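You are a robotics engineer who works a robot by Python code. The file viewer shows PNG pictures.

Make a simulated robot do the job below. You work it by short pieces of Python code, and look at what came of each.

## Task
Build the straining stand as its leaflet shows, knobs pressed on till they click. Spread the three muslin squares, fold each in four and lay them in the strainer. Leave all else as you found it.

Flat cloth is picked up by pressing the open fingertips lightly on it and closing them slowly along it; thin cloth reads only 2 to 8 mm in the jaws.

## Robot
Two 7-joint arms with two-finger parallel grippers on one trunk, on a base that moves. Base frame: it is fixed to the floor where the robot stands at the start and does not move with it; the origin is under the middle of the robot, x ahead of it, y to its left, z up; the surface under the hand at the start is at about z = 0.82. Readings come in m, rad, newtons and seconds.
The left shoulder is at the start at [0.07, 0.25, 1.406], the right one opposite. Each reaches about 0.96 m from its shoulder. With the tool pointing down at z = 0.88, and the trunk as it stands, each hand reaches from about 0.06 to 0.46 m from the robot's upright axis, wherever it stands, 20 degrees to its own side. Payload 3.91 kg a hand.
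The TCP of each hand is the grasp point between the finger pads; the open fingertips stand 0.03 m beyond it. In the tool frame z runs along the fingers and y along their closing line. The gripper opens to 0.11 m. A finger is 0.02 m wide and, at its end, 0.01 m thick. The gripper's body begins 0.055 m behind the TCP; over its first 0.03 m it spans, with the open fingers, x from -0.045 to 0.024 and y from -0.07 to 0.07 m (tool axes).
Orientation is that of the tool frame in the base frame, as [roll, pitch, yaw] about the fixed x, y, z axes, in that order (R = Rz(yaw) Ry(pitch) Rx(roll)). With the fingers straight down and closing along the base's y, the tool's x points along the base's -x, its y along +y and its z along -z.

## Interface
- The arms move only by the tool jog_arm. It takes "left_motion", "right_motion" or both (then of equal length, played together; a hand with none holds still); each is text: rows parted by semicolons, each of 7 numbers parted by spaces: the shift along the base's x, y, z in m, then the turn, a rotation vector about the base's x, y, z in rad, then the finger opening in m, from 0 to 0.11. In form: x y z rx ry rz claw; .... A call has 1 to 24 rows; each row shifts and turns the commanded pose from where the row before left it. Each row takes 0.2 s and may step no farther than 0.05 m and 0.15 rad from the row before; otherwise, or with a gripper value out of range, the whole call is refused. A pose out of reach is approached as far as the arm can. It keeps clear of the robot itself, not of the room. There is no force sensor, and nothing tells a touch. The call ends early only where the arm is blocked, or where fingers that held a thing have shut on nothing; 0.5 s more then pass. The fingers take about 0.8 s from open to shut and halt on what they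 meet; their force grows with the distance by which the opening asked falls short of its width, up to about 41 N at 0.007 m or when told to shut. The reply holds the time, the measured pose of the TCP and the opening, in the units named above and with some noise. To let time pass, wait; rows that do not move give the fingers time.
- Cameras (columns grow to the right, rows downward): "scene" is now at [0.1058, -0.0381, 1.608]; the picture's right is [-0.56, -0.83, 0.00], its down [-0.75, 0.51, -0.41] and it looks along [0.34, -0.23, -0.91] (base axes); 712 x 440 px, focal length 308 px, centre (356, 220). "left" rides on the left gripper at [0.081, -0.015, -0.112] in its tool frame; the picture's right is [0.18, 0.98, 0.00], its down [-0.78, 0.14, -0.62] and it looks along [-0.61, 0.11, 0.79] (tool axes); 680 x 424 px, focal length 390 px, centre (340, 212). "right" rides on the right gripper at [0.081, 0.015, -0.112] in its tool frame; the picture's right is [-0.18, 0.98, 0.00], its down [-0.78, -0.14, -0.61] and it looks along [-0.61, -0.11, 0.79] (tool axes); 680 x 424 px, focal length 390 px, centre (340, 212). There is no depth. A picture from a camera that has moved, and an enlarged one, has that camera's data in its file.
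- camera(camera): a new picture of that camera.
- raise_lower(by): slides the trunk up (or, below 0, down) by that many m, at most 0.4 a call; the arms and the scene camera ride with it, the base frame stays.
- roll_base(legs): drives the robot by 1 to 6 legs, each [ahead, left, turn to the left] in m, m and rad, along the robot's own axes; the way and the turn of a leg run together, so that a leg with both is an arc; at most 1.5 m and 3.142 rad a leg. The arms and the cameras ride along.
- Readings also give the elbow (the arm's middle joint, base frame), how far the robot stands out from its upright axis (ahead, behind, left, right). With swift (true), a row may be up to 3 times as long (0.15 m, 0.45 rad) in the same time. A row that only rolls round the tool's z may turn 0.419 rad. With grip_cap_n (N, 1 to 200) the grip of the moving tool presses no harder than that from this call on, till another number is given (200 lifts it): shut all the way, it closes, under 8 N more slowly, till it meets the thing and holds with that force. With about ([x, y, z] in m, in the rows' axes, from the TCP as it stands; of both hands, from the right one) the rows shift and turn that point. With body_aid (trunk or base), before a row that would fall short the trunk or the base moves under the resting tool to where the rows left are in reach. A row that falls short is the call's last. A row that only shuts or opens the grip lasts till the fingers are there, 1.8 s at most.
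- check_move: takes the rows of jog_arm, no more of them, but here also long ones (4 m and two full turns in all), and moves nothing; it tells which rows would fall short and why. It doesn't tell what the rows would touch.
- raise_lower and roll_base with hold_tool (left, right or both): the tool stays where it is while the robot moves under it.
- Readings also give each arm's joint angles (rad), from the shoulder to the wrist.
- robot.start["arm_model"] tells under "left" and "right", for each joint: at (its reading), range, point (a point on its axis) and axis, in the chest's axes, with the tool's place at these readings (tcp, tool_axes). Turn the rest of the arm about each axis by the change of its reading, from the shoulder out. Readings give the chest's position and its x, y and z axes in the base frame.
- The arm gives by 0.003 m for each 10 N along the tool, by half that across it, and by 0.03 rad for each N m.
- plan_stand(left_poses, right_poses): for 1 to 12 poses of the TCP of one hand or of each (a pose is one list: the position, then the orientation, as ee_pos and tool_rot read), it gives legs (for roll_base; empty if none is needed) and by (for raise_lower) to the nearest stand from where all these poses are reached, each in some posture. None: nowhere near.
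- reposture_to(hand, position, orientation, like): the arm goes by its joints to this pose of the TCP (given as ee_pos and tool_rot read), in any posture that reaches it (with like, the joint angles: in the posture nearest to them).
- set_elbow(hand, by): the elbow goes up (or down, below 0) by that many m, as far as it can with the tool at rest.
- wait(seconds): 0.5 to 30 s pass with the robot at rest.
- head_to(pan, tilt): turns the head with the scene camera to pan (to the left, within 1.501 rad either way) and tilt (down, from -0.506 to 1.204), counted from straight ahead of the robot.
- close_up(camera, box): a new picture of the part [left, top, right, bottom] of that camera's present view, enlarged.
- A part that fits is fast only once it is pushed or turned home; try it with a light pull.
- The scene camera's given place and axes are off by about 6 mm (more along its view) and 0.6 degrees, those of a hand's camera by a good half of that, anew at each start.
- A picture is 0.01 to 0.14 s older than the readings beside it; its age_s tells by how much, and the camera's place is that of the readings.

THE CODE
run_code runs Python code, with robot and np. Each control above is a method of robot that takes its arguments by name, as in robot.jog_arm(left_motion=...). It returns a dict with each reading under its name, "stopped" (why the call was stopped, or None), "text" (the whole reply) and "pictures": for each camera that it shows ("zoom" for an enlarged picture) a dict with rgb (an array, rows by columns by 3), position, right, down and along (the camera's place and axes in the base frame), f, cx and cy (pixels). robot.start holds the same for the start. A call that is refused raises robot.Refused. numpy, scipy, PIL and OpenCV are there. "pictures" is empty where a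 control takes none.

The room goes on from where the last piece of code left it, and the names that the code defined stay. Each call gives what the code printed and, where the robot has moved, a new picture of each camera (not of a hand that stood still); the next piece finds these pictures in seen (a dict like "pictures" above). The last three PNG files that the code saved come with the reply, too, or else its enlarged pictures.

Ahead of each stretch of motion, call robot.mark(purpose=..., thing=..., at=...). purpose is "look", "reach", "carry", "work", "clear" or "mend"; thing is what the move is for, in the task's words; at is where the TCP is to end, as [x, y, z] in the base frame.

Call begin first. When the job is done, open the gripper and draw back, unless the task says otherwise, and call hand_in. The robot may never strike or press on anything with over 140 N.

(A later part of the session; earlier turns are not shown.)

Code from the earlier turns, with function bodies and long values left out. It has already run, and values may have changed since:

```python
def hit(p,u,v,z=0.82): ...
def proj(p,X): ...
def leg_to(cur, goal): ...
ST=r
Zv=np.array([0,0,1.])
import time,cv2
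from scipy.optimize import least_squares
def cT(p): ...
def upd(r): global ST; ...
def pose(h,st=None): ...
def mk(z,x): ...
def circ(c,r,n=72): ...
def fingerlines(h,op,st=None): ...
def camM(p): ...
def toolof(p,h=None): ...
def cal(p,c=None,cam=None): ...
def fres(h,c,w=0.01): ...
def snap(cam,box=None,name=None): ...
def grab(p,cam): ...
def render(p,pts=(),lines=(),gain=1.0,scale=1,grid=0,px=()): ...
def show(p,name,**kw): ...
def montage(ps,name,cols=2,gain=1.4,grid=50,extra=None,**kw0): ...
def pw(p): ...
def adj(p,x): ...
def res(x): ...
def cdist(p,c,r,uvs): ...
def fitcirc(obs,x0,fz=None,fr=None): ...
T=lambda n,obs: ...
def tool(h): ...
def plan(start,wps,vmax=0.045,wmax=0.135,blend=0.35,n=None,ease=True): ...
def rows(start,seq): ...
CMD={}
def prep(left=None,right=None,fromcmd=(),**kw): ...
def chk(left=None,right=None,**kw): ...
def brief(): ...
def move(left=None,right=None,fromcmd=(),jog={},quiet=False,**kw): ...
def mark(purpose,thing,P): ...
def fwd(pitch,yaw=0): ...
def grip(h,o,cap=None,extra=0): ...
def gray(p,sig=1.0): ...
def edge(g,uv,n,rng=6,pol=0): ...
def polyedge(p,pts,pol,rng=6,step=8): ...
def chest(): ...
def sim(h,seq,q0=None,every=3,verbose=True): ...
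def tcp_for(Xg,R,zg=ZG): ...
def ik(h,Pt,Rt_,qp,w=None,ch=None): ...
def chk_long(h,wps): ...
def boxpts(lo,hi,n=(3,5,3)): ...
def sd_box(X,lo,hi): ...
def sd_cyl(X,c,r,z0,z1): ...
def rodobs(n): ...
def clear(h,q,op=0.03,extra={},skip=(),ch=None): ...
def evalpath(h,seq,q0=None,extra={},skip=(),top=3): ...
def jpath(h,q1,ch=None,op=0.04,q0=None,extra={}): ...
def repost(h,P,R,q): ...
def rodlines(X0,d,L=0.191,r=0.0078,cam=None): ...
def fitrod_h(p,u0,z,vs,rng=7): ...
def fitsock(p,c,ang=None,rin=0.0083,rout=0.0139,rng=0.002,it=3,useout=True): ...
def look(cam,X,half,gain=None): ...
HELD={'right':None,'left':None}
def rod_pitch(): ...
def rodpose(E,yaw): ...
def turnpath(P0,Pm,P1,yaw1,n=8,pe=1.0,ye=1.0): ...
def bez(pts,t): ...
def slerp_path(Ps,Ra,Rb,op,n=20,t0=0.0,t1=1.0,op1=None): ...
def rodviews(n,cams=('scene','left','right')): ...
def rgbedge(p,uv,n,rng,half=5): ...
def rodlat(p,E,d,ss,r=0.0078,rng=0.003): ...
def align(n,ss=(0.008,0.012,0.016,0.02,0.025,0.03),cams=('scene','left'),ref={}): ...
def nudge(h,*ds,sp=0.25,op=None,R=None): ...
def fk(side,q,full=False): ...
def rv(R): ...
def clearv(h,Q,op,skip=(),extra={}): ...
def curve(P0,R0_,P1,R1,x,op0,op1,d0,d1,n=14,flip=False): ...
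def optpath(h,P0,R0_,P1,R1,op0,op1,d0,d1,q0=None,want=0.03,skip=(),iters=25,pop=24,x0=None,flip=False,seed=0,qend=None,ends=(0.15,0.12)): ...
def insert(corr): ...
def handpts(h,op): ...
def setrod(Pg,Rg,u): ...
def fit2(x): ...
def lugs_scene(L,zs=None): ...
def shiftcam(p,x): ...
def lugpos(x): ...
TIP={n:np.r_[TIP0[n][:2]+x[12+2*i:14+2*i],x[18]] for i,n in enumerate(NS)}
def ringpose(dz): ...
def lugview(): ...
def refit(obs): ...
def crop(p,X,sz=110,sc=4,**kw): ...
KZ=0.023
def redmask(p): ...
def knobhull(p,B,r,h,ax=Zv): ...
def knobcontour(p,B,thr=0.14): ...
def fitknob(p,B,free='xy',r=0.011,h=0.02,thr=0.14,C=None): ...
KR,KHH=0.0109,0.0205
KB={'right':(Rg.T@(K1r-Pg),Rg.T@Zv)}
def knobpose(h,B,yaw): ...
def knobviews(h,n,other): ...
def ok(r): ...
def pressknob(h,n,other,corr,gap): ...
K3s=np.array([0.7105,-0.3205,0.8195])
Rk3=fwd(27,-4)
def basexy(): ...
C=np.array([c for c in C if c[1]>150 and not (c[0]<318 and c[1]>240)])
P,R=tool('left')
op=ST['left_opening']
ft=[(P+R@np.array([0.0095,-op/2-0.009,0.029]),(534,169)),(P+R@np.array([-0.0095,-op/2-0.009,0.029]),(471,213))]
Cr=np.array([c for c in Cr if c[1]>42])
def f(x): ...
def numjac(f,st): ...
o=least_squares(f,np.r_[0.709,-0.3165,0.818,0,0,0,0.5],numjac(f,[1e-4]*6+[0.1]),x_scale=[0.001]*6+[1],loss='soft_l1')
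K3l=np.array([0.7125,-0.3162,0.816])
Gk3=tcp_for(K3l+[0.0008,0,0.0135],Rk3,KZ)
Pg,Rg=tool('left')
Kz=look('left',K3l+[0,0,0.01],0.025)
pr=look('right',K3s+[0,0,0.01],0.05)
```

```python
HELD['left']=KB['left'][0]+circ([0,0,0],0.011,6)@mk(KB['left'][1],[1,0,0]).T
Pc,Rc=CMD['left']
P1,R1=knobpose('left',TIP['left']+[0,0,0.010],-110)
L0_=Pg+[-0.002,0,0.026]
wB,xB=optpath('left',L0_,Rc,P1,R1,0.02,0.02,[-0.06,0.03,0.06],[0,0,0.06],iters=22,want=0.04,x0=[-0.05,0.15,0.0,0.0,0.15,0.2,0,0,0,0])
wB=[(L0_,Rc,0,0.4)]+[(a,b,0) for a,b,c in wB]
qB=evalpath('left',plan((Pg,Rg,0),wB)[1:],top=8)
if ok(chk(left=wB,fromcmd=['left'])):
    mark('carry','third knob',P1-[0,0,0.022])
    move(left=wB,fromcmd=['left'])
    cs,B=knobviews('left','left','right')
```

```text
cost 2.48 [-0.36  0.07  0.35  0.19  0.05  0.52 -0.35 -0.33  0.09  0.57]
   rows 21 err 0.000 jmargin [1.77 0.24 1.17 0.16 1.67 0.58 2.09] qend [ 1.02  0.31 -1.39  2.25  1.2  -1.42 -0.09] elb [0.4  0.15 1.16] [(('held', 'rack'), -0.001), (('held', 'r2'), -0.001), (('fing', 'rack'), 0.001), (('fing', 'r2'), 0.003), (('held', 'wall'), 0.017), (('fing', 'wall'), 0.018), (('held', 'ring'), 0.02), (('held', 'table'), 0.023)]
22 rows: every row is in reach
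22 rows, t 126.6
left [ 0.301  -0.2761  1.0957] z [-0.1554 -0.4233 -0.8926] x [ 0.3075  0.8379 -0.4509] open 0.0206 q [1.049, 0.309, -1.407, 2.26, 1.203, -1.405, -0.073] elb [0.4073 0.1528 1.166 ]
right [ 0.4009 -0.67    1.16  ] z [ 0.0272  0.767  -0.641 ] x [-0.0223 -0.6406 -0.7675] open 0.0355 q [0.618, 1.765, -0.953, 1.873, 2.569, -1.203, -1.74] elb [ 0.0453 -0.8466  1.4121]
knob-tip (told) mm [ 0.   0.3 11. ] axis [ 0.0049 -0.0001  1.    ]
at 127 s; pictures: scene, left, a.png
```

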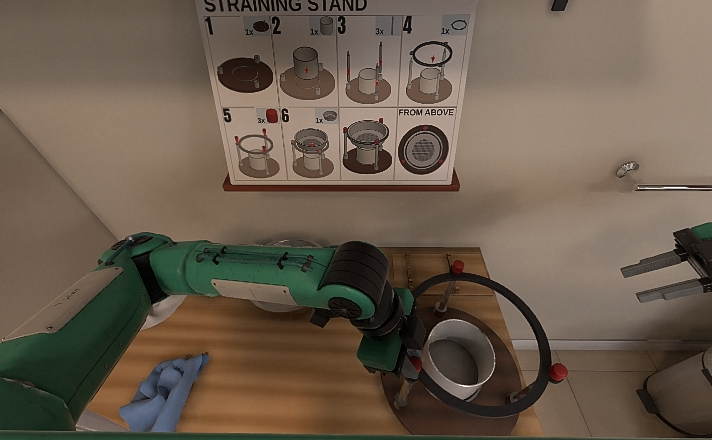

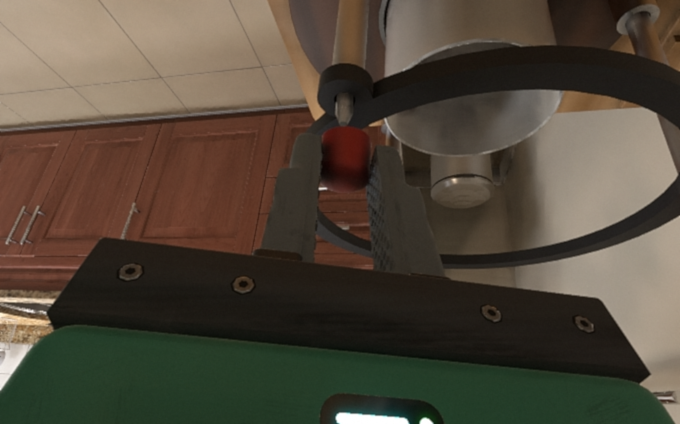

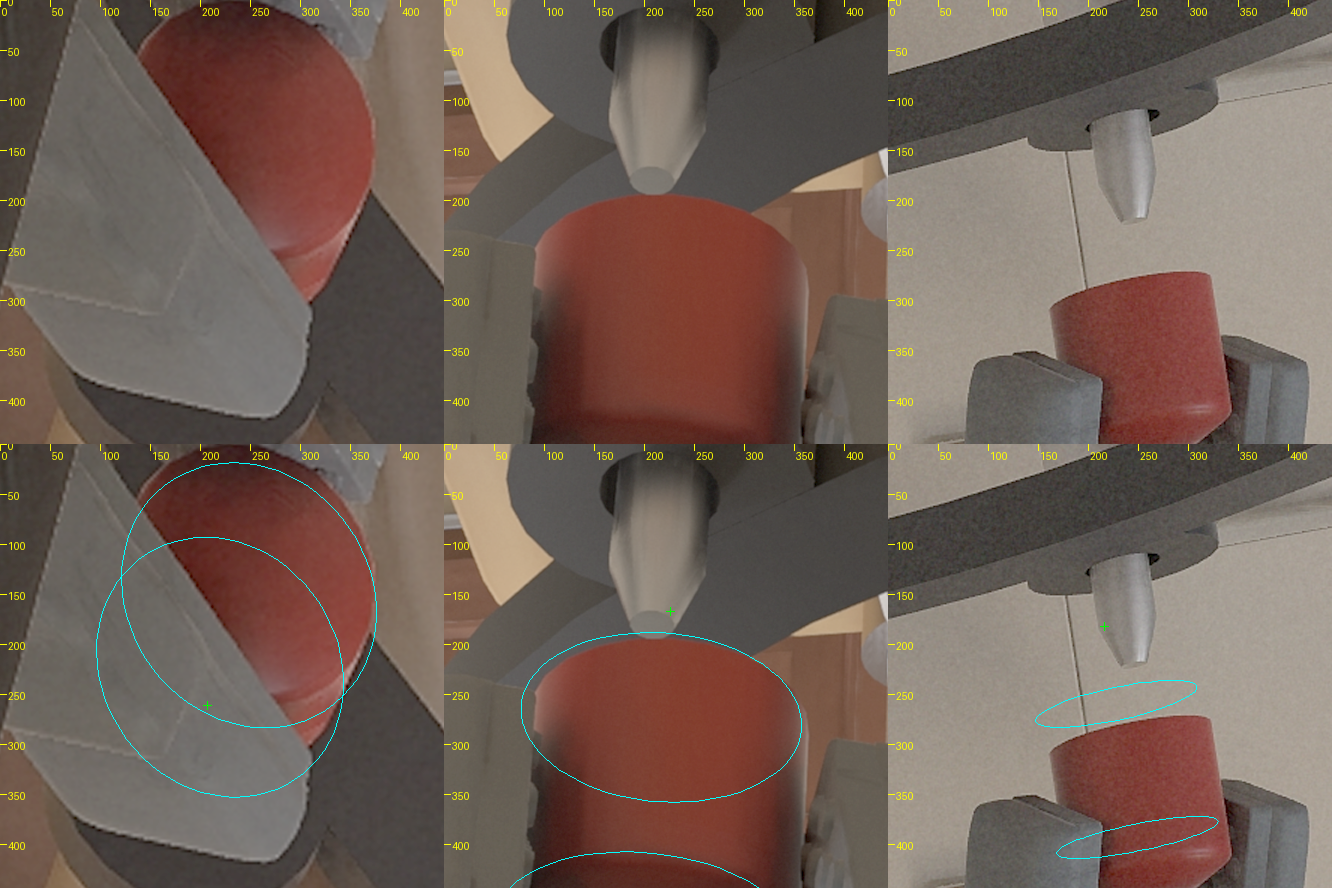

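```python
pressknob('left','left','right',[-0.0018,0.0008],0.0097)
```

```text
left cmd [ 0.2991 -0.2756  1.078 ] meas-cmd mm [0.2 1.  0.5] rot [-0.002  0.    -0.002] open 0.0206 t 128.3
left cmd [ 0.2991 -0.2756  1.064 ] meas-cmd mm [0.  0.6 7.6] rot [-0.014  0.001 -0.003] open 0.0206 t 129.6
left cmd [ 0.2991 -0.2756  1.0734] meas-cmd mm [ 0.3  0.4 -0.6] rot [-0.004  0.    -0.002] open 0.0206 t 130.2
at 130 s; pictures: scene, left, a.png
```

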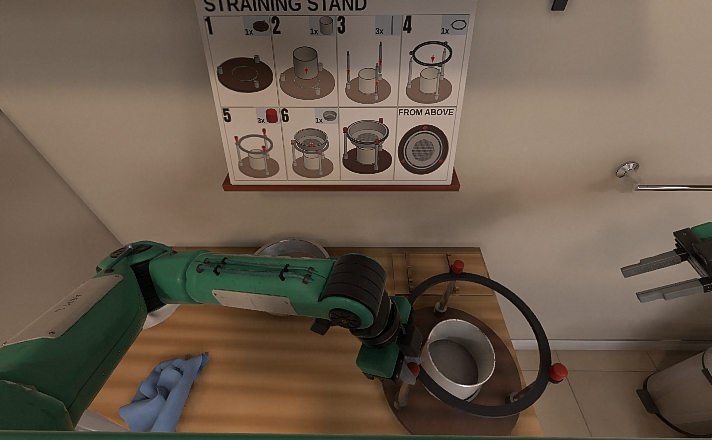

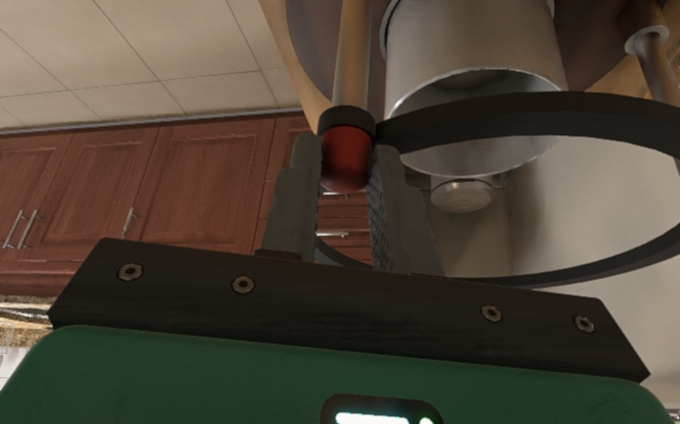

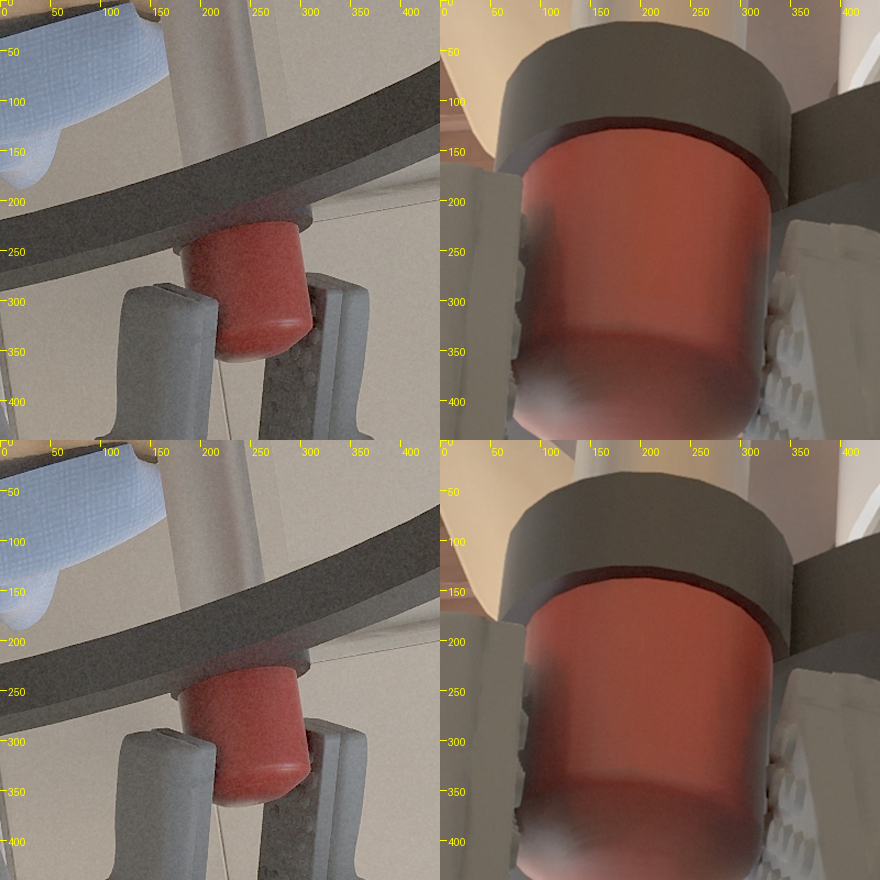

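```python
Xv=TIP['left']-[0,0,0.012];v=lambda c:crop(look(c,Xv,0.02),Xv,sz=400,sc=1.1)
a=[v('right'),v('left')]
nudge('left',[0,0,0.002],sp=0.15)
montage(a+[v('right'),v('left')],'a.png',gain=1.8)
```

```text
left cmd [ 0.2991 -0.2756  1.0754] meas-cmd mm [0.4 0.9 0.3] rot [-0.003 -0.    -0.002] open 0.0206 t 131.0
at 131 s; pictures: scene, left, a.png
```

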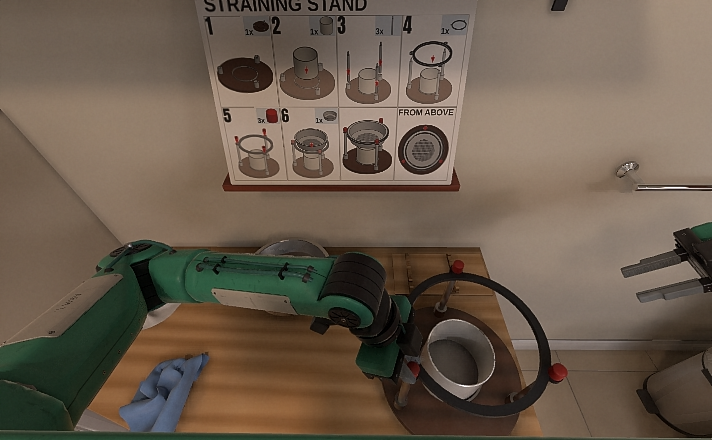

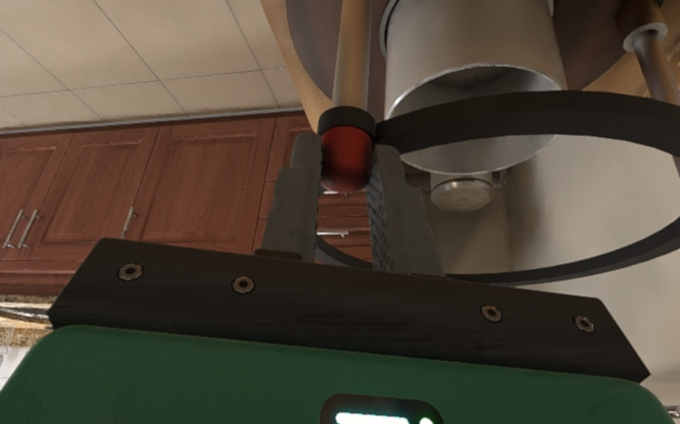

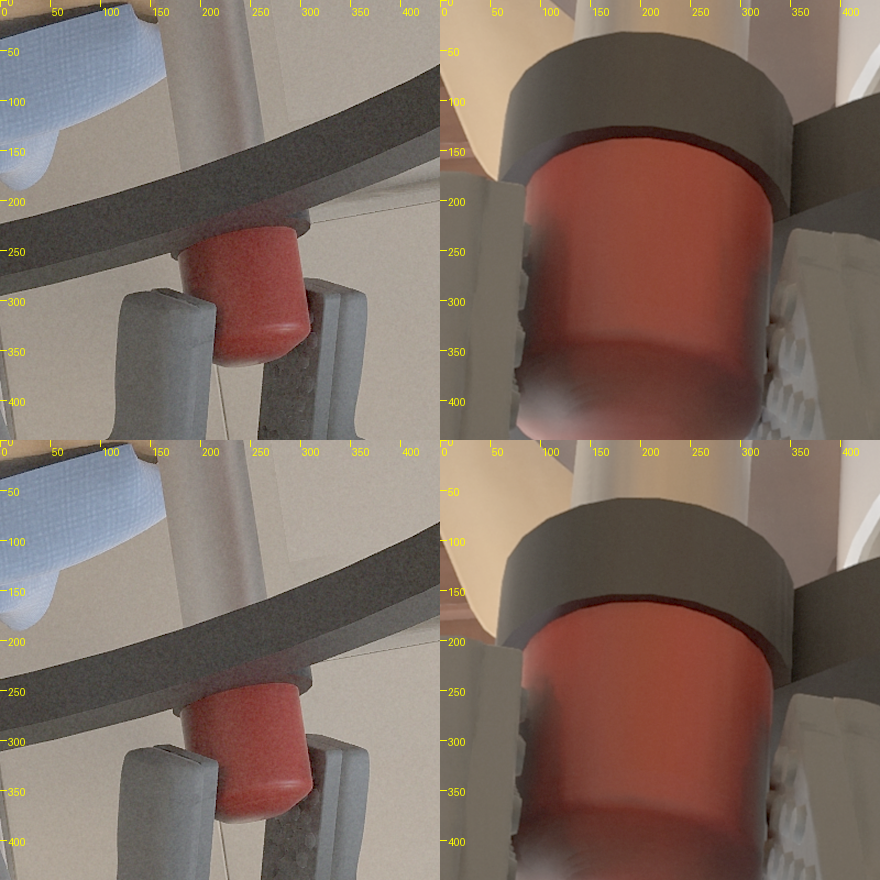

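```python
nudge('left',[0,0,-0.006],sp=0.2)
mark('clear','third knob',CMD['left'][0]+[0.01,0.03,0.04])
nudge('left',[0,0,0.002],op=0.036,sp=1)
HELD['left']=None
SC=np.array([0.6007,-0.005,0.874]);Rs=fwd(25,0);Gs=tcp_for(SC+[0,0.115,-0.0015],Rs,0.0198);print(Gs)
pres=Gs-Rs[:,2]*0.05
P0,R0_=tool('left')
wL,xL=optpath('left',P0,R0_,pres,Rs,0.036,0.036,-R0_[:,2]*0.08,-Rs[:,2]*0.06,iters=18,want=0.04,x0=[0,0.1,0.1,-0.05,0.05,0,0,0,0,0])
ql=evalpath('left',plan((P0,R0_,0.036),wL)+[(Gs,Rs,0.036)],top=6)
if ok(chk(left=wL)):
    mark('reach','strainer',Gs)
    move(left=wL)
    K=snap('left');show(K,'a.png',gain=1.4,scale=2,grid=50,lines=[circ(SC,0.12),circ(SC,0.1102)])
```

```text
left cmd [ 0.2991 -0.2756  1.0694] meas-cmd mm [0.4 0.5 2.4] rot [-0.005 -0.    -0.003] open 0.0206 t 131.5
left cmd [ 0.2991 -0.2756  1.0714] meas-cmd mm [0.4 0.7 0.2] rot [-0.002  0.002 -0.003] open 0.036 t 132.3
[0.5923 0.11   0.8904]
cost 1.38 [ 0.15  0.26  0.34 -0.05 -0.17 -0.18 -0.13  0.07 -0.12  0.86]
   rows 18 err 0.000 jmargin [1.81 0.75 1.14 0.1  1.61 0.61 2.08] qend [ 0.66  0.88 -1.12  1.72  0.65 -1.07  0.88] elb [0.24 0.35 1.15] [(('fing', 'strainer'), -0.016), (('fing', 'r2'), 0.005), (('fing', 'ring'), 0.012), (('fing', 'table'), 0.039), (('body', 'strainer'), 0.051), (('fore', 'ledge'), 0.072)]
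17 rows: every row is in reach
17 rows, t 136.2
left [0.5707 0.1104 0.9356] z [ 0.4212  0.0001 -0.907 ] x [-0.907  -0.0016 -0.4212] open 0.036 q [0.66, 0.956, -1.079, 1.871, 0.677, -1.154, 0.918] elb [0.2275 0.366  1.169 ]
right [ 0.401 -0.67   1.16 ] z [ 0.0272  0.7669 -0.6412] x [-0.0225 -0.6408 -0.7674] open 0.0355 q [0.616, 1.763, -0.955, 1.869, 2.569, -1.203, -1.745] elb [ 0.0467 -0.8469  1.4131]
at 136 s; pictures: scene, left, a.png
```

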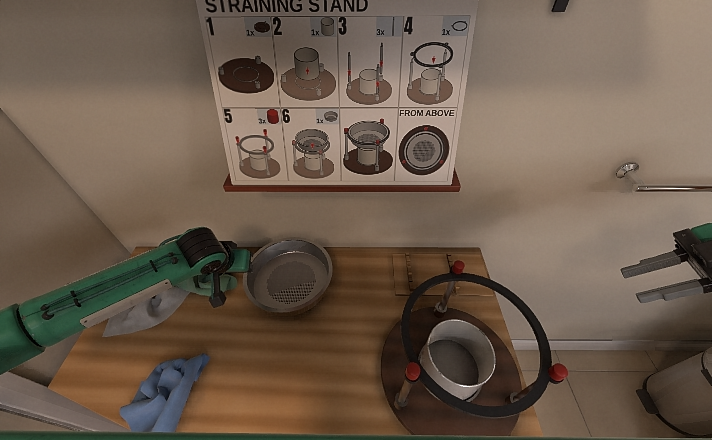

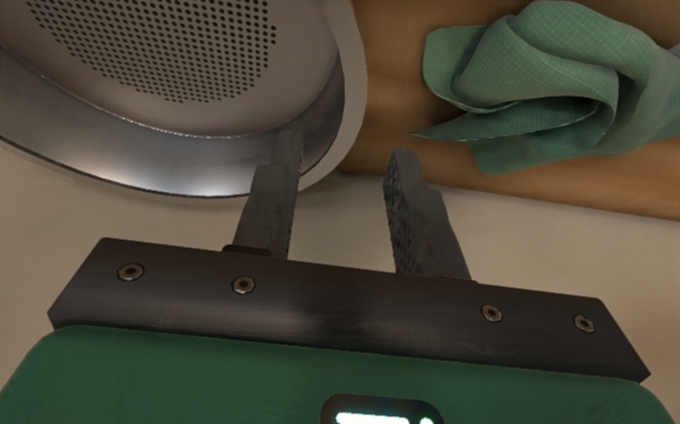

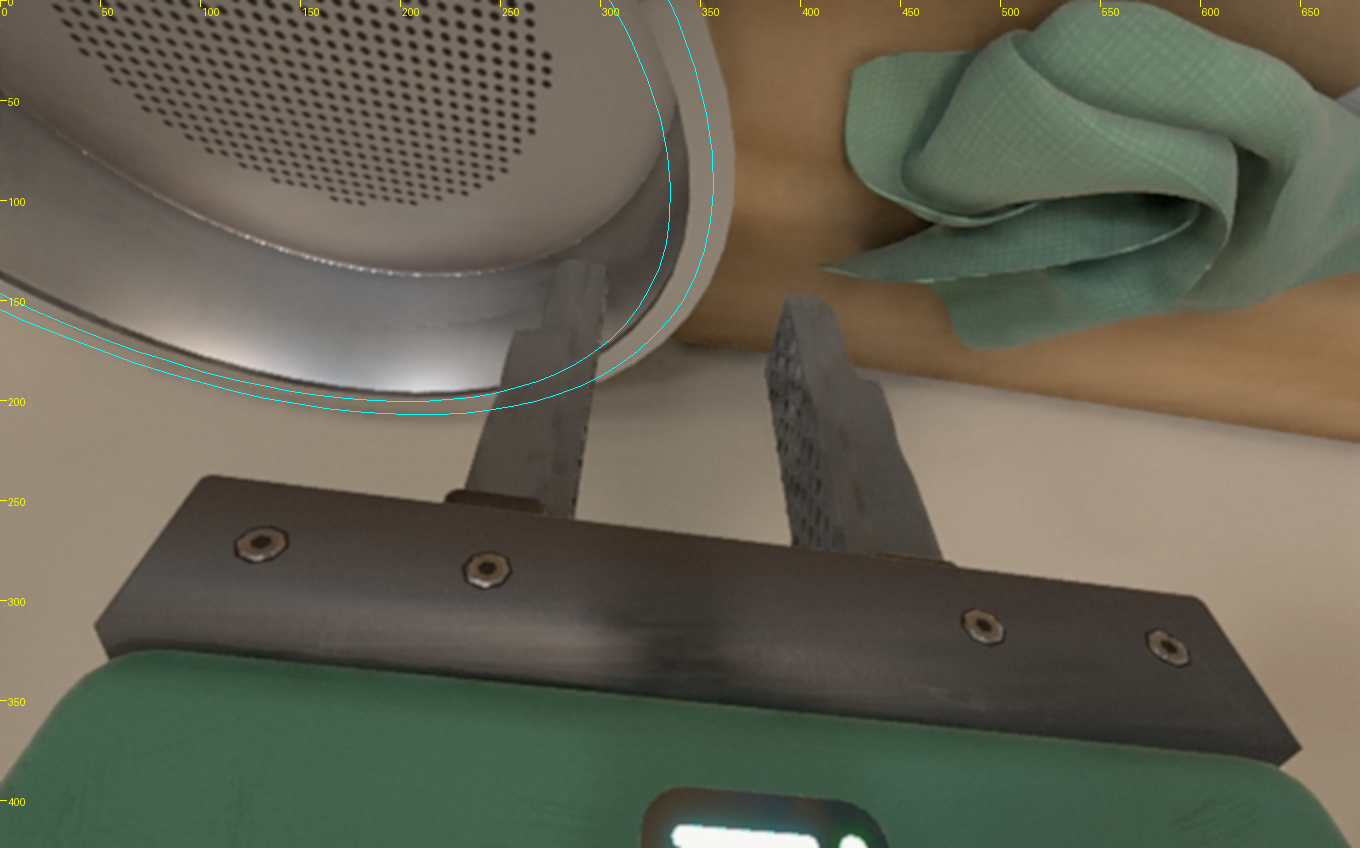

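```python
eo=polyedge(K,[(352,4),(367,75),(358,130),(335,168),(303,189)],0,3,10)+polyedge(K,[(235,201),(180,201),(100,184),(3,145)],0,2,10)
ei=polyedge(K,[(343,70),(344,105),(330,148),(305,172)],0,3,10)
def fit2(x): return np.r_[cdist(K,x,0.12,np.array(eo)),cdist(K,x,0.1102,np.array(ei)),(x[2]-0.872)/0.004]
o=least_squares(fit2,SC,x_scale=0.001,diff_step=1e-5,loss='soft_l1');print(o.x,np.round(o.fun,1));SCL=o.x
assert np.abs(SCL-SC).max()<0.009
Gs=tcp_for(SCL+[0,0.115,-0.0015],Rs,0.0198)
move(left=[(Gs-Rs[:,2]*0.015,Rs,0.03,0.6),(Gs,Rs,0.028,0.35)],quiet=True)
grip('left',0.0)
Pg,Rg=tool('left');print(Pg-Gs,rv(Rg@Rs.T));K0=snap('left');Z0=look('scene',SC,0.13)
mark('carry','strainer',[0.42,-0.305,1.055])
nudge('left',[-0.002,0,0.022],sp=0.25)
K1=snap('left');Z1_=look('scene',SC,0.13)
montage([K0,Z0,K1,Z1_],'a.png')
```

```text
[0.6065 0.0008 0.8659] [ 2.6  0.4 -0.1 -0.1  0.2 -0.2 -0.1 -0.1 -0.3  0.1  0.1  0.3  0.4  0.7  1.   1.6  1.5  2.   2.   2.2  2.5 -3.1 -2.6 -2.4 -2.  -1.4 -1.2 -0.9 -0.5 -0.5 -0.4
 -0.2 -0.4 -0.4 -0.4 -0.3 -0.  -0.1  0.2  0.3  0.4  0.5  0.4  0.5  0.4 -2.2 -1.7 -2.1 -1.6 -1.4 -1.2 -0.3 -0.2  0.1  0.8  1.2 -1.5]
left opening 0.0132 t 137.9
[-0.0011 -0.0005  0.0002] [-0.0083  0.0004 -0.006 ]
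left cmd [0.5962 0.1158 0.9044] meas-cmd mm [-0.2  0.2  0.7] rot [0.004 0.001 0.003] open 0.0125 t 138.8
at 139 s; pictures: scene, left, a.png
```

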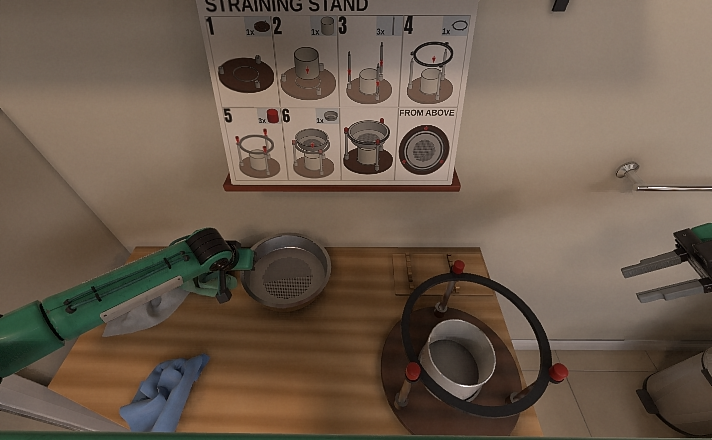

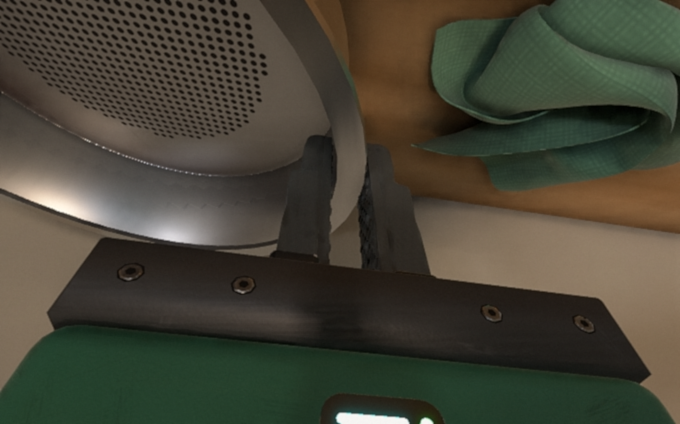

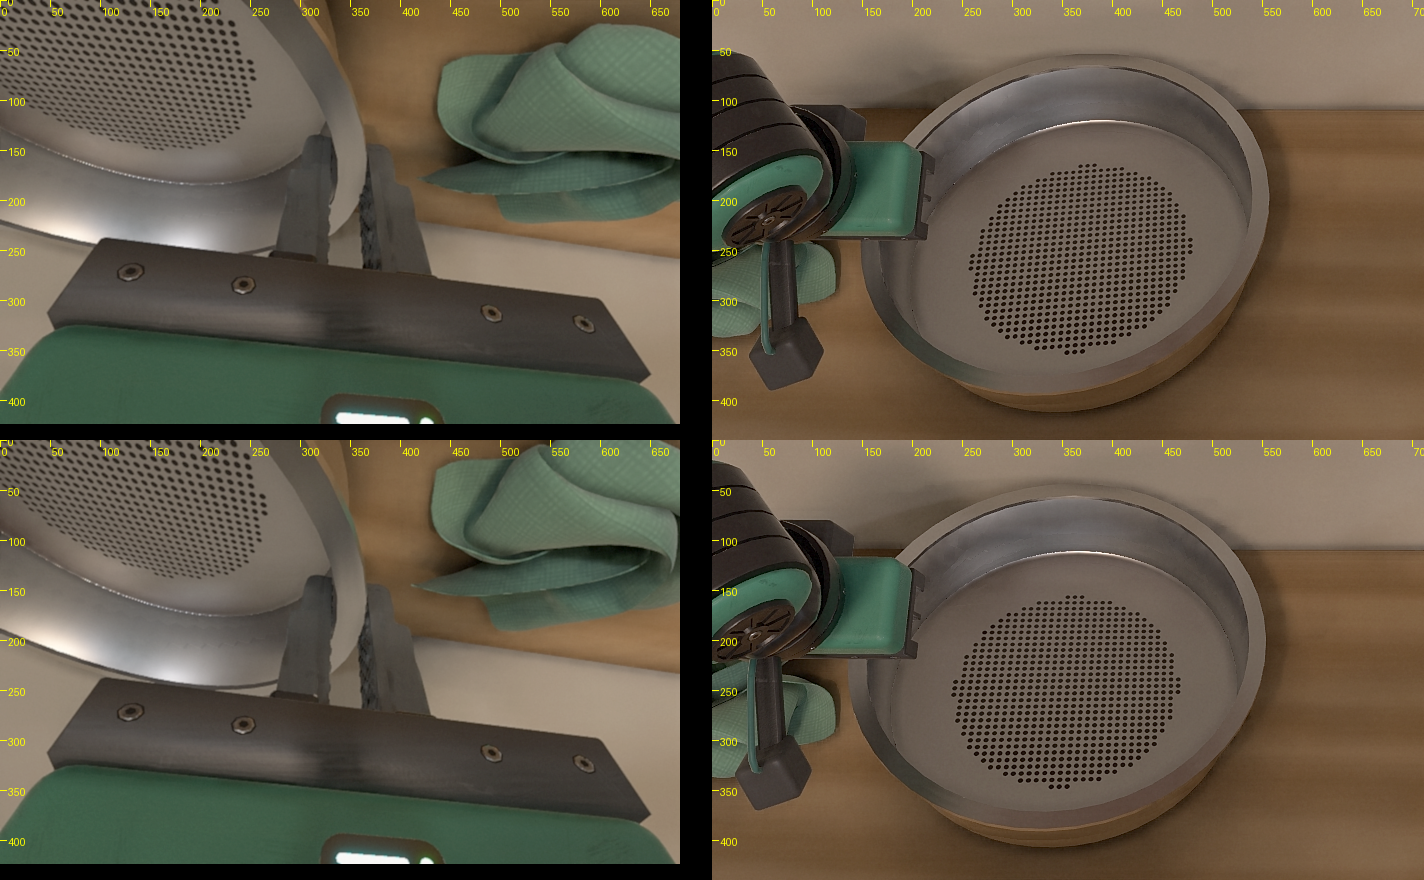

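```python
c0,A0=chest()
def sweep(h,P,R,ch=None,op=0.03,skip=(),seeds=None,n=2):
    c,A=ch or chest();out=[]
    for q2,q3 in seeds or ((0.1,0),(0.3,-0.6),(0.3,-1.2),(0.3,-1.6),(0.5,-2.0),(0.9,-1.5),(1.3,-2.2)):
        q,el,er=ik(h,P,R,[0.8,q2,q3,1.5,1.0,-1.0,0],w=[0.05,0.3,2,0.05,0.05,0.05,0.02],ch=ch)
        print('  ',np.round(q,2),np.round(el,2),round(er,2),[(round(a,3),b,c_) for a,b,c_ in clear(h,q,op,skip=skip,ch=ch)[:n]]);out.append(q)
    return out
Gr_=tcp_for(SC+[0,-0.115,-0.0015],Rs,0.024)
for dv in (0,0.22):
    ch=(c0+[0,dv,0],A0);print('base v',-0.2+dv,'pick');sweep('right',Gr_,Rs,ch,skip=('strainer','table'),n=3)
    print(' place');sweep('right',np.array([0.355,-0.521,1.07]),Rs,ch,skip=('ring','r3'),seeds=((0.3,-0.6),(0.3,-1.2),(0.5,-2.0)))
    print(' left pick');sweep('left',Gs,Rs,ch,skip=('strainer','table'),seeds=((0.1,0),(0.3,-0.6),(0.3,-1.2)))
    print(' left place');sweep('left',np.array([0.355,-0.291,1.07]),Rs,ch,skip=('ring','r2'),seeds=((0.1,0),(0.3,-0.6),(0.3,-1.2)))
```

```text
base v -0.2 pick
   [ 0.27 -0.38 -0.43  1.37 -0.42 -1.4   0.48] [ 0.19 -0.29  1.01] 0.02 [(-0.014, 'fore', 'r2'), (0.005, 'fore', 'ring'), (0.02, 'upper', 'ring')]
   [ 0.37 -0.23 -0.64  1.37 -0.22 -1.46  0.66] [ 0.23 -0.35  1.  ] 0.0 [(-0.051, 'fore', 'r2'), (-0.04, 'fore', 'ring'), (-0.03, 'upper', 'ring')]
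   [ 0.73  0.05 -1.2   1.37  0.29 -1.44  1.15] [ 0.34 -0.45  1.06] 0.0 [(-0.023, 'fore', 'ring'), (0.007, 'upper', 'ring'), (0.009, 'upper', 'r3')]
   [ 1.01  0.1  -1.6   1.37  0.59 -1.31  1.43] [ 0.41 -0.47  1.14] 0.0 [(0.021, 'fore', 'ring'), (0.037, 'fore', 'r1'), (0.05, 'upper', 'ring')]
   [ 1.29  0.03 -1.99  1.37  0.86 -1.1   1.68] [ 0.45 -0.44  1.24] 0.0 [(0.055, 'fore', 'ledge'), (0.072, 'fore', 'ring'), (0.079, 'wrist', 'ledge')]
   [ 0.94  0.1  -1.5   1.37  0.52 -1.35  1.37] [ 0.39 -0.47  1.12] 0.0 [(0.009, 'fore', 'ring'), (0.034, 'upper', 'ring'), (0.035, 'fore', 'r1')]
   [ 1.42 -0.04 -2.19  1.38  0.99 -0.98  1.79] [ 0.46 -0.42  1.28] 0.0 [(0.047, 'fore', 'ledge'), (0.076, 'fore', 'leaflet'), (0.079, 'wrist', 'ledge')]
 place
   [ 0.12  1.36 -0.54  2.49  0.77 -1.28  1.07] [ 0.1  -0.84  1.26] 11.34 [(0.084, 'fing', 'jar'), (0.124, 'fing', 'r1')]
   [ 0.69  1.44 -1.15  2.49  0.77 -1.18  1.17] [ 0.12 -0.84  1.31] 11.35 [(0.084, 'fing', 'jar'), (0.124, 'fing', 'r1')]
   [ 1.48  1.44 -1.99  2.49  0.76 -1.11  1.26] [ 0.14 -0.84  1.34] 11.36 [(0.084, 'fing', 'jar'), (0.124, 'fing', 'r1')]
 left pick
   [ 0.17  0.17  0.    1.68  0.17 -1.42  0.02] [0.16 0.12 0.97] 0.0 [(0.093, 'fore', 'ledge'), (0.094, 'wrist', 'ledge')]
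   [ 0.34  0.67 -0.6   1.68  0.51 -1.22  0.57] [0.19 0.29 1.06] 0.0 [(0.093, 'fore', 'ledge'), (0.094, 'wrist', 'ledge')]
   [ 0.71  0.89 -1.2   1.68  0.67 -1.02  0.91] [0.25 0.35 1.16] 0.0 [(0.093, 'fore', 'ledge'), (0.094, 'wrist', 'ledge')]
 left place
   [-0.05 -0.38 -0.93  2.12 -0.68 -1.99  0.5 ] [ 0.06 -0.11  0.99] 0.85 [(0.092, 'fing', 'jar'), (0.139, 'fing', 'r1')]
   [ 1.06  0.02 -1.57  2.11  0.69 -1.99  1.89] [0.42 0.04 1.16] 0.06 [(0.094, 'fing', 'jar'), (0.104, 'upper', 'ledge')]
   [ 1.06  0.02 -1.57  2.11  0.69 -1.99  1.89] [0.42 0.04 1.16] 0.02 [(0.094, 'fing', 'jar'), (0.103, 'upper', 'ledge')]
base v 0.01999999999999999 pick
   [ 0.16 -0.29 -0.01  1.7  -0.28 -1.42 -0.03] [ 0.15 -0.12  0.98] 0.0 [(0.078, 'fore', 'ledge'), (0.079, 'wrist', 'ledge'), (0.109, 'fore', 'ring')]
   [ 0.33  0.28 -0.6   1.7   0.17 -1.46  0.62] [ 0.21 -0.33  1.  ] 0.0 [(-0.042, 'fore', 'r2'), (-0.024, 'fore', 'ring'), (-0.011, 'upper', 'ring')]
   [ 0.72  0.56 -1.2   1.7   0.48 -1.3   1.09] [ 0.31 -0.43  1.1 ] 0.0 [(-0.003, 'fore', 'ring'), (0.019, 'upper', 'ring'), (0.03, 'fore', 'r2')]
   [ 1.01  0.61 -1.6   1.7   0.61 -1.16  1.33] [ 0.36 -0.44  1.17] 0.0 [(0.036, 'fore', 'ring'), (0.078, 'fore', 'ledge'), (0.079, 'wrist', 'ledge')]
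   [ 1.3   0.55 -2.    1.7   0.72 -0.99  1.57] [ 0.41 -0.42  1.25] 0.0 [(0.066, 'fore', 'ledge'), (0.077, 'fore', 'ring'), (0.079, 'wrist', 'ledge')]
   [ 0.94  0.6  -1.5   1.7   0.58 -1.2   1.27] [ 0.35 -0.44  1.16] 0.0 [(0.027, 'fore', 'ring'), (0.065, 'upper', 'r3'), (0.073, 'fore', 'r2')]
   [ 1.43  0.48 -2.19  1.7   0.76 -0.9   1.7 ] [ 0.43 -0.4   1.29] 0.0 [(0.057, 'fore', 'ledge'), (0.079, 'wrist', 'ledge'), (0.088, 'fore', 'leaflet')]
 place
   [-0.51  0.69  0.76  2.24  0.98 -1.59 -0.02] [-0.06 -0.5   1.09] 0.07 [(0.094, 'fing', 'jar'), (0.139, 'fing', 'r1')]
   [-0.51  0.69  0.76  2.24  0.98 -1.59 -0.02] [-0.06 -0.5   1.09] 0.1 [(0.094, 'fing', 'jar'), (0.139, 'fing', 'r1')]
   [ 1.66  1.99 -1.99  2.24  1.18 -0.91  0.35] [-0.07 -0.6   1.34] 0.0 [(0.094, 'fing', 'jar'), (0.14, 'fing', 'r1')]
 left pick
   [ 0.17 -0.36 -0.03  1.62 -0.37 -1.36  0.01] [0.15 0.13 0.99] 0.0 [(0.093, 'fore', 'ledge'), (0.094, 'wrist', 'ledge')]
   [ 0.34  0.16 -0.6   1.62  0.07 -1.45  0.61] [0.22 0.32 0.99] 0.0 [(0.093, 'fore', 'ledge'), (0.094, 'wrist', 'ledge')]
   [ 0.71  0.44 -1.2   1.62  0.43 -1.32  1.09] [0.32 0.43 1.08] 0.0 [(0.031, 'upper', 'handle'), (0.045, 'fore', 'handle')]
 left place
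   [ 1.06 -0.38 -1.57  1.57  0.66 -1.82  1.79] [0.39 0.1  1.18] 11.79 [(0.102, 'fing', 'jar'), (0.138, 'upper', 'ledge')]
   [ 1.06 -0.38 -1.57  1.57  0.66 -1.82  1.8 ] [0.39 0.1  1.18] 11.79 [(0.102, 'fing', 'jar'), (0.138, 'upper', 'ledge')]
   [ 1.06 -0.38 -1.57  1.57  0.66 -1.82  1.8 ] [0.39 0.1  1.18] 11.79 [(0.102, 'fing', 'jar'), (0.138, 'upper', 'ledge')]
at 139 s; pictures: none, as the robot has not moved
```

```python
Pg0,Rg0=toolof(K0)
show(K0,'a.png',gain=1.5,scale=2,grid=50,lines=[circ(SCL,0.12),circ(SCL,0.1102),circ(SCL+[-0.006,0,0.005],0.12),circ(SCL+[-0.006,0,0.005],0.1102)])
print('rim in scene',fitcirc([(Z0,[(150,255),(380,53),(557,195),(320,394),(480,83),(500,320),(200,348)])],[0.6,0,0.874,0.12],fr=0.1197))
ch=(c0+[-0.06,0.08,0],A0)
print('pick');sweep('right',Gr_,Rs,ch,skip=('strainer','table'),n=3)
for z in (1.06,1.13):
    print(' place',z);sweep('right',np.array([0.355,-0.521,z]),Rs,ch,skip=('ring','r3'),seeds=((0.3,-0.6),(0.3,-1.2),(0.5,-2.0)))
    print(' left place');sweep('left',np.array([0.355,-0.291,z]),Rs,ch,skip=('ring','r2'),seeds=((0.3,-1.2),(0.3,-1.6),(0.3,-2.0)))
```

```text
rim in scene (array([ 0.6115, -0.0028,  0.8709,  0.1197]), array([ 1.7,  2.7,  1.6,  1.4, -4.2, -0. , -3. , -0. ]))
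pick
   [ 0.35 -0.38 -0.18  1.34 -0.4  -1.34  0.25] [ 0.16 -0.22  1.02] 0.01 [(0.044, 'fore', 'r2'), (0.058, 'fore', 'ring'), (0.078, 'fore', 'ledge')]
   [ 0.48 -0.07 -0.61  1.34 -0.03 -1.42  0.62] [ 0.21 -0.33  1.01] 0.0 [(-0.046, 'fore', 'r2'), (-0.027, 'fore', 'ring'), (-0.017, 'upper', 'ring')]
   [ 0.81  0.19 -1.2   1.34  0.43 -1.33  1.06] [ 0.3  -0.43  1.09] 0.0 [(-0.009, 'fore', 'ring'), (0.009, 'upper', 'ring'), (0.026, 'fore', 'r2')]
   [ 1.06  0.23 -1.6   1.34  0.68 -1.18  1.31] [ 0.36 -0.44  1.16] 0.0 [(0.031, 'fore', 'ring'), (0.075, 'upper', 'r3'), (0.078, 'fore', 'ledge')]
   [ 1.32  0.17 -2.    1.34  0.91 -0.99  1.53] [ 0.39 -0.42  1.25] 0.0 [(0.07, 'fore', 'ledge'), (0.073, 'fore', 'ring'), (0.079, 'wrist', 'ledge')]
   [ 1.    0.23 -1.5   1.34  0.62 -1.22  1.25] [ 0.34 -0.44  1.14] 0.0 [(0.021, 'fore', 'ring'), (0.056, 'upper', 'r3'), (0.068, 'fore', 'r2')]
   [ 1.43  0.11 -2.19  1.34  1.01 -0.87  1.63] [ 0.4  -0.4   1.29] 0.0 [(0.063, 'fore', 'ledge'), (0.079, 'wrist', 'ledge'), (0.093, 'fore', 'ring')]
 place 1.06
   [ 0.15  1.59 -0.6   2.37  0.86 -0.99  1.02] [ 0.03 -0.77  1.35] 0.0 [(0.085, 'fing', 'jar'), (0.14, 'fing', 'r1')]
   [ 0.76  1.58 -1.2   2.37  0.86 -0.99  1.01] [ 0.03 -0.77  1.35] 0.0 [(0.085, 'fing', 'jar'), (0.14, 'fing', 'r1')]
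   [ 1.56  1.58 -2.    2.37  0.87 -1.    1.  ] [ 0.03 -0.77  1.35] 0.0 [(0.085, 'fing', 'jar'), (0.14, 'fing', 'r1')]
 left place
   [ 0.86 -0.14 -1.37  1.79  0.42 -1.99  1.53] [0.31 0.05 1.1 ] 0.01 [(0.084, 'fing', 'jar'), (0.139, 'fing', 'r1')]
   [ 1.17 -0.12 -1.6   1.79  0.76 -1.8   1.82] [0.37 0.06 1.2 ] 0.0 [(0.084, 'fing', 'jar'), (0.139, 'fing', 'r1')]
   [ 1.7  -0.24 -1.99  1.79  1.19 -1.32  2.14] [0.39 0.02 1.4 ] 0.0 [(0.083, 'upper', 'shelf'), (0.084, 'fing', 'jar')]
 place 1.13
   [-0.19  1.07  0.26  2.42  0.99 -1.61  0.62] [-0.01 -0.72  1.17] 0.09 [(0.147, 'fing', 'r1'), (0.153, 'fing', 'jar')]
   [-0.2   1.08  0.25  2.42  0.99 -1.6   0.63] [-0.01 -0.72  1.17] 0.16 [(0.147, 'fing', 'r1'), (0.153, 'fing', 'jar')]
   [ 1.81  1.64 -2.    2.42  1.08 -1.17  0.88] [ 0.   -0.77  1.35] 0.0 [(0.147, 'fing', 'r1'), (0.153, 'fing', 'jar')]
 left place
   [ 1.14 -0.15 -1.41  1.83  0.75 -1.99  1.73] [0.37 0.05 1.2 ] 0.01 [(0.147, 'fing', 'r1'), (0.153, 'fing', 'jar')]
   [ 1.41 -0.13 -1.6   1.83  1.01 -1.77  1.92] [0.4  0.06 1.29] 0.0 [(0.145, 'upper', 'ledge'), (0.147, 'fing', 'r1')]
   [ 1.98 -0.27 -1.99  1.83  1.43 -1.18  2.13] [0.36 0.01 1.5 ] 0.0 [(0.03, 'upper', 'shelf'), (0.044, 'fore', 'shelf')]
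at 139 s; pictures: a.png
```

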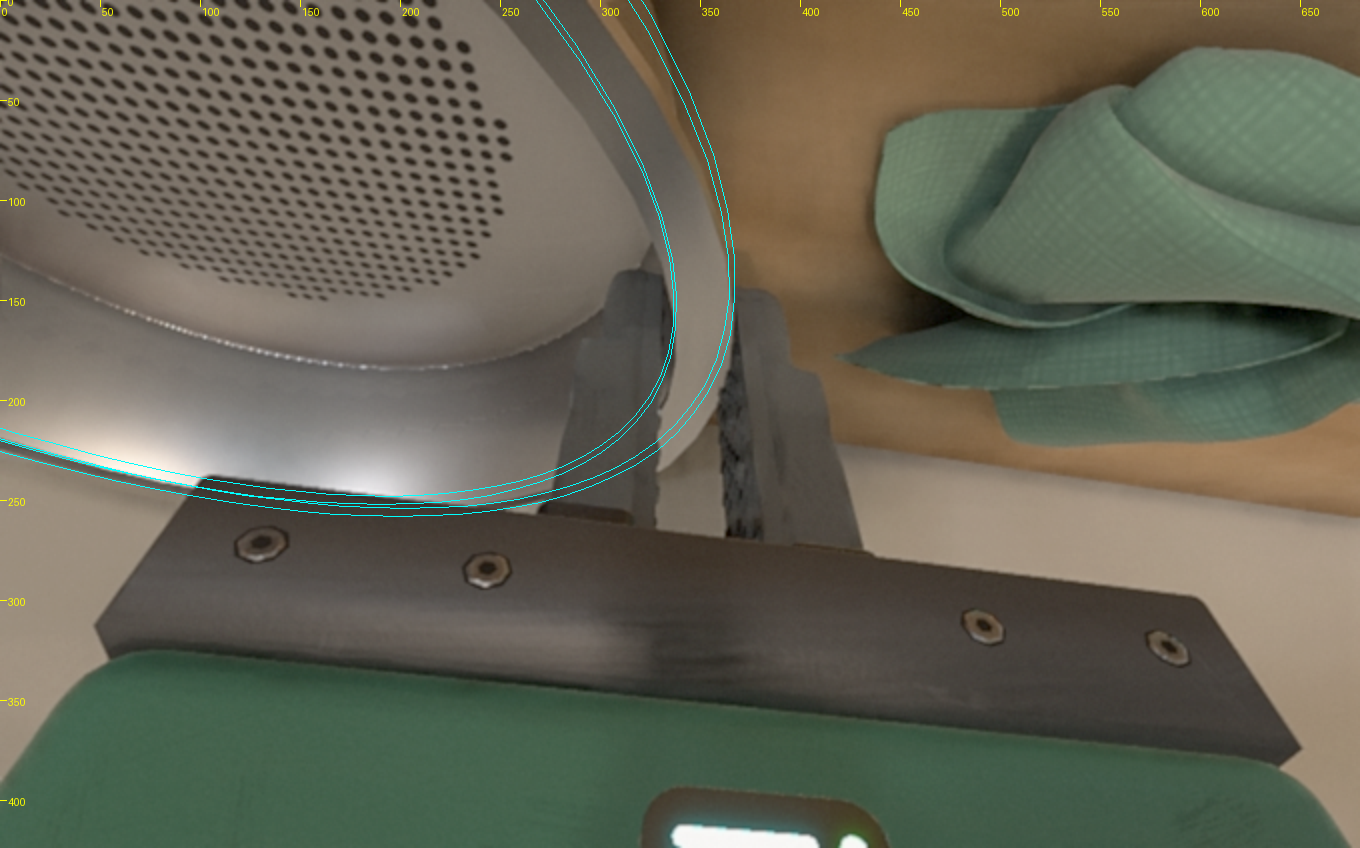

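```python
mark('mend','strainer',Gs+[-0.008,0,0.008])
nudge('left',[-0.006,0,-0.0215],sp=0.25)
grip('left',0.03)
nudge('left',[0,0,0.008],sp=0.3)
r=upd(robot.roll_base(legs=[[-0.06,0.08,0]],hold_tool='left'));print(basexy(),r['time_s']);brief()
Z0=look('scene',SC,0.13);K0=snap('left')
show(Z0,'a.png',gain=1.4,scale=2,grid=50,lines=[circ(SC,0.12),circ(SC,0.1102)])
```

```text
left cmd [0.5902 0.1158 0.8829] meas-cmd mm [-0.5  0.7  1.2] rot [-0.012  0.003  0.002] open 0.013 t 139.5
left opening 0.0298 t 140.1
left cmd [0.5902 0.1158 0.8909] meas-cmd mm [-0.3  0.1 -0.4] rot [-0.002  0.005  0.002] open 0.0298 t 140.8
(array([-0.0602, -0.1227]), np.float64(-0.20197416627951364)) 143.6
left [0.591  0.1152 0.8907] z [ 0.4185 -0.0003 -0.9082] x [-0.9082 -0.0037 -0.4185] open 0.0298 q [0.752, 0.668, -1.133, 1.557, 0.627, -1.148, 0.88] elb [0.2395 0.3621 1.1239]
right [ 0.3427 -0.5911  1.1596] z [ 0.0262  0.7675 -0.6405] x [-0.0218 -0.6401 -0.7679] open 0.0355 q [0.618, 1.765, -0.953, 1.869, 2.571, -1.204, -1.744] elb [-0.0127 -0.7672  1.412 ]
at 144 s; pictures: scene, right, left, a.png
```

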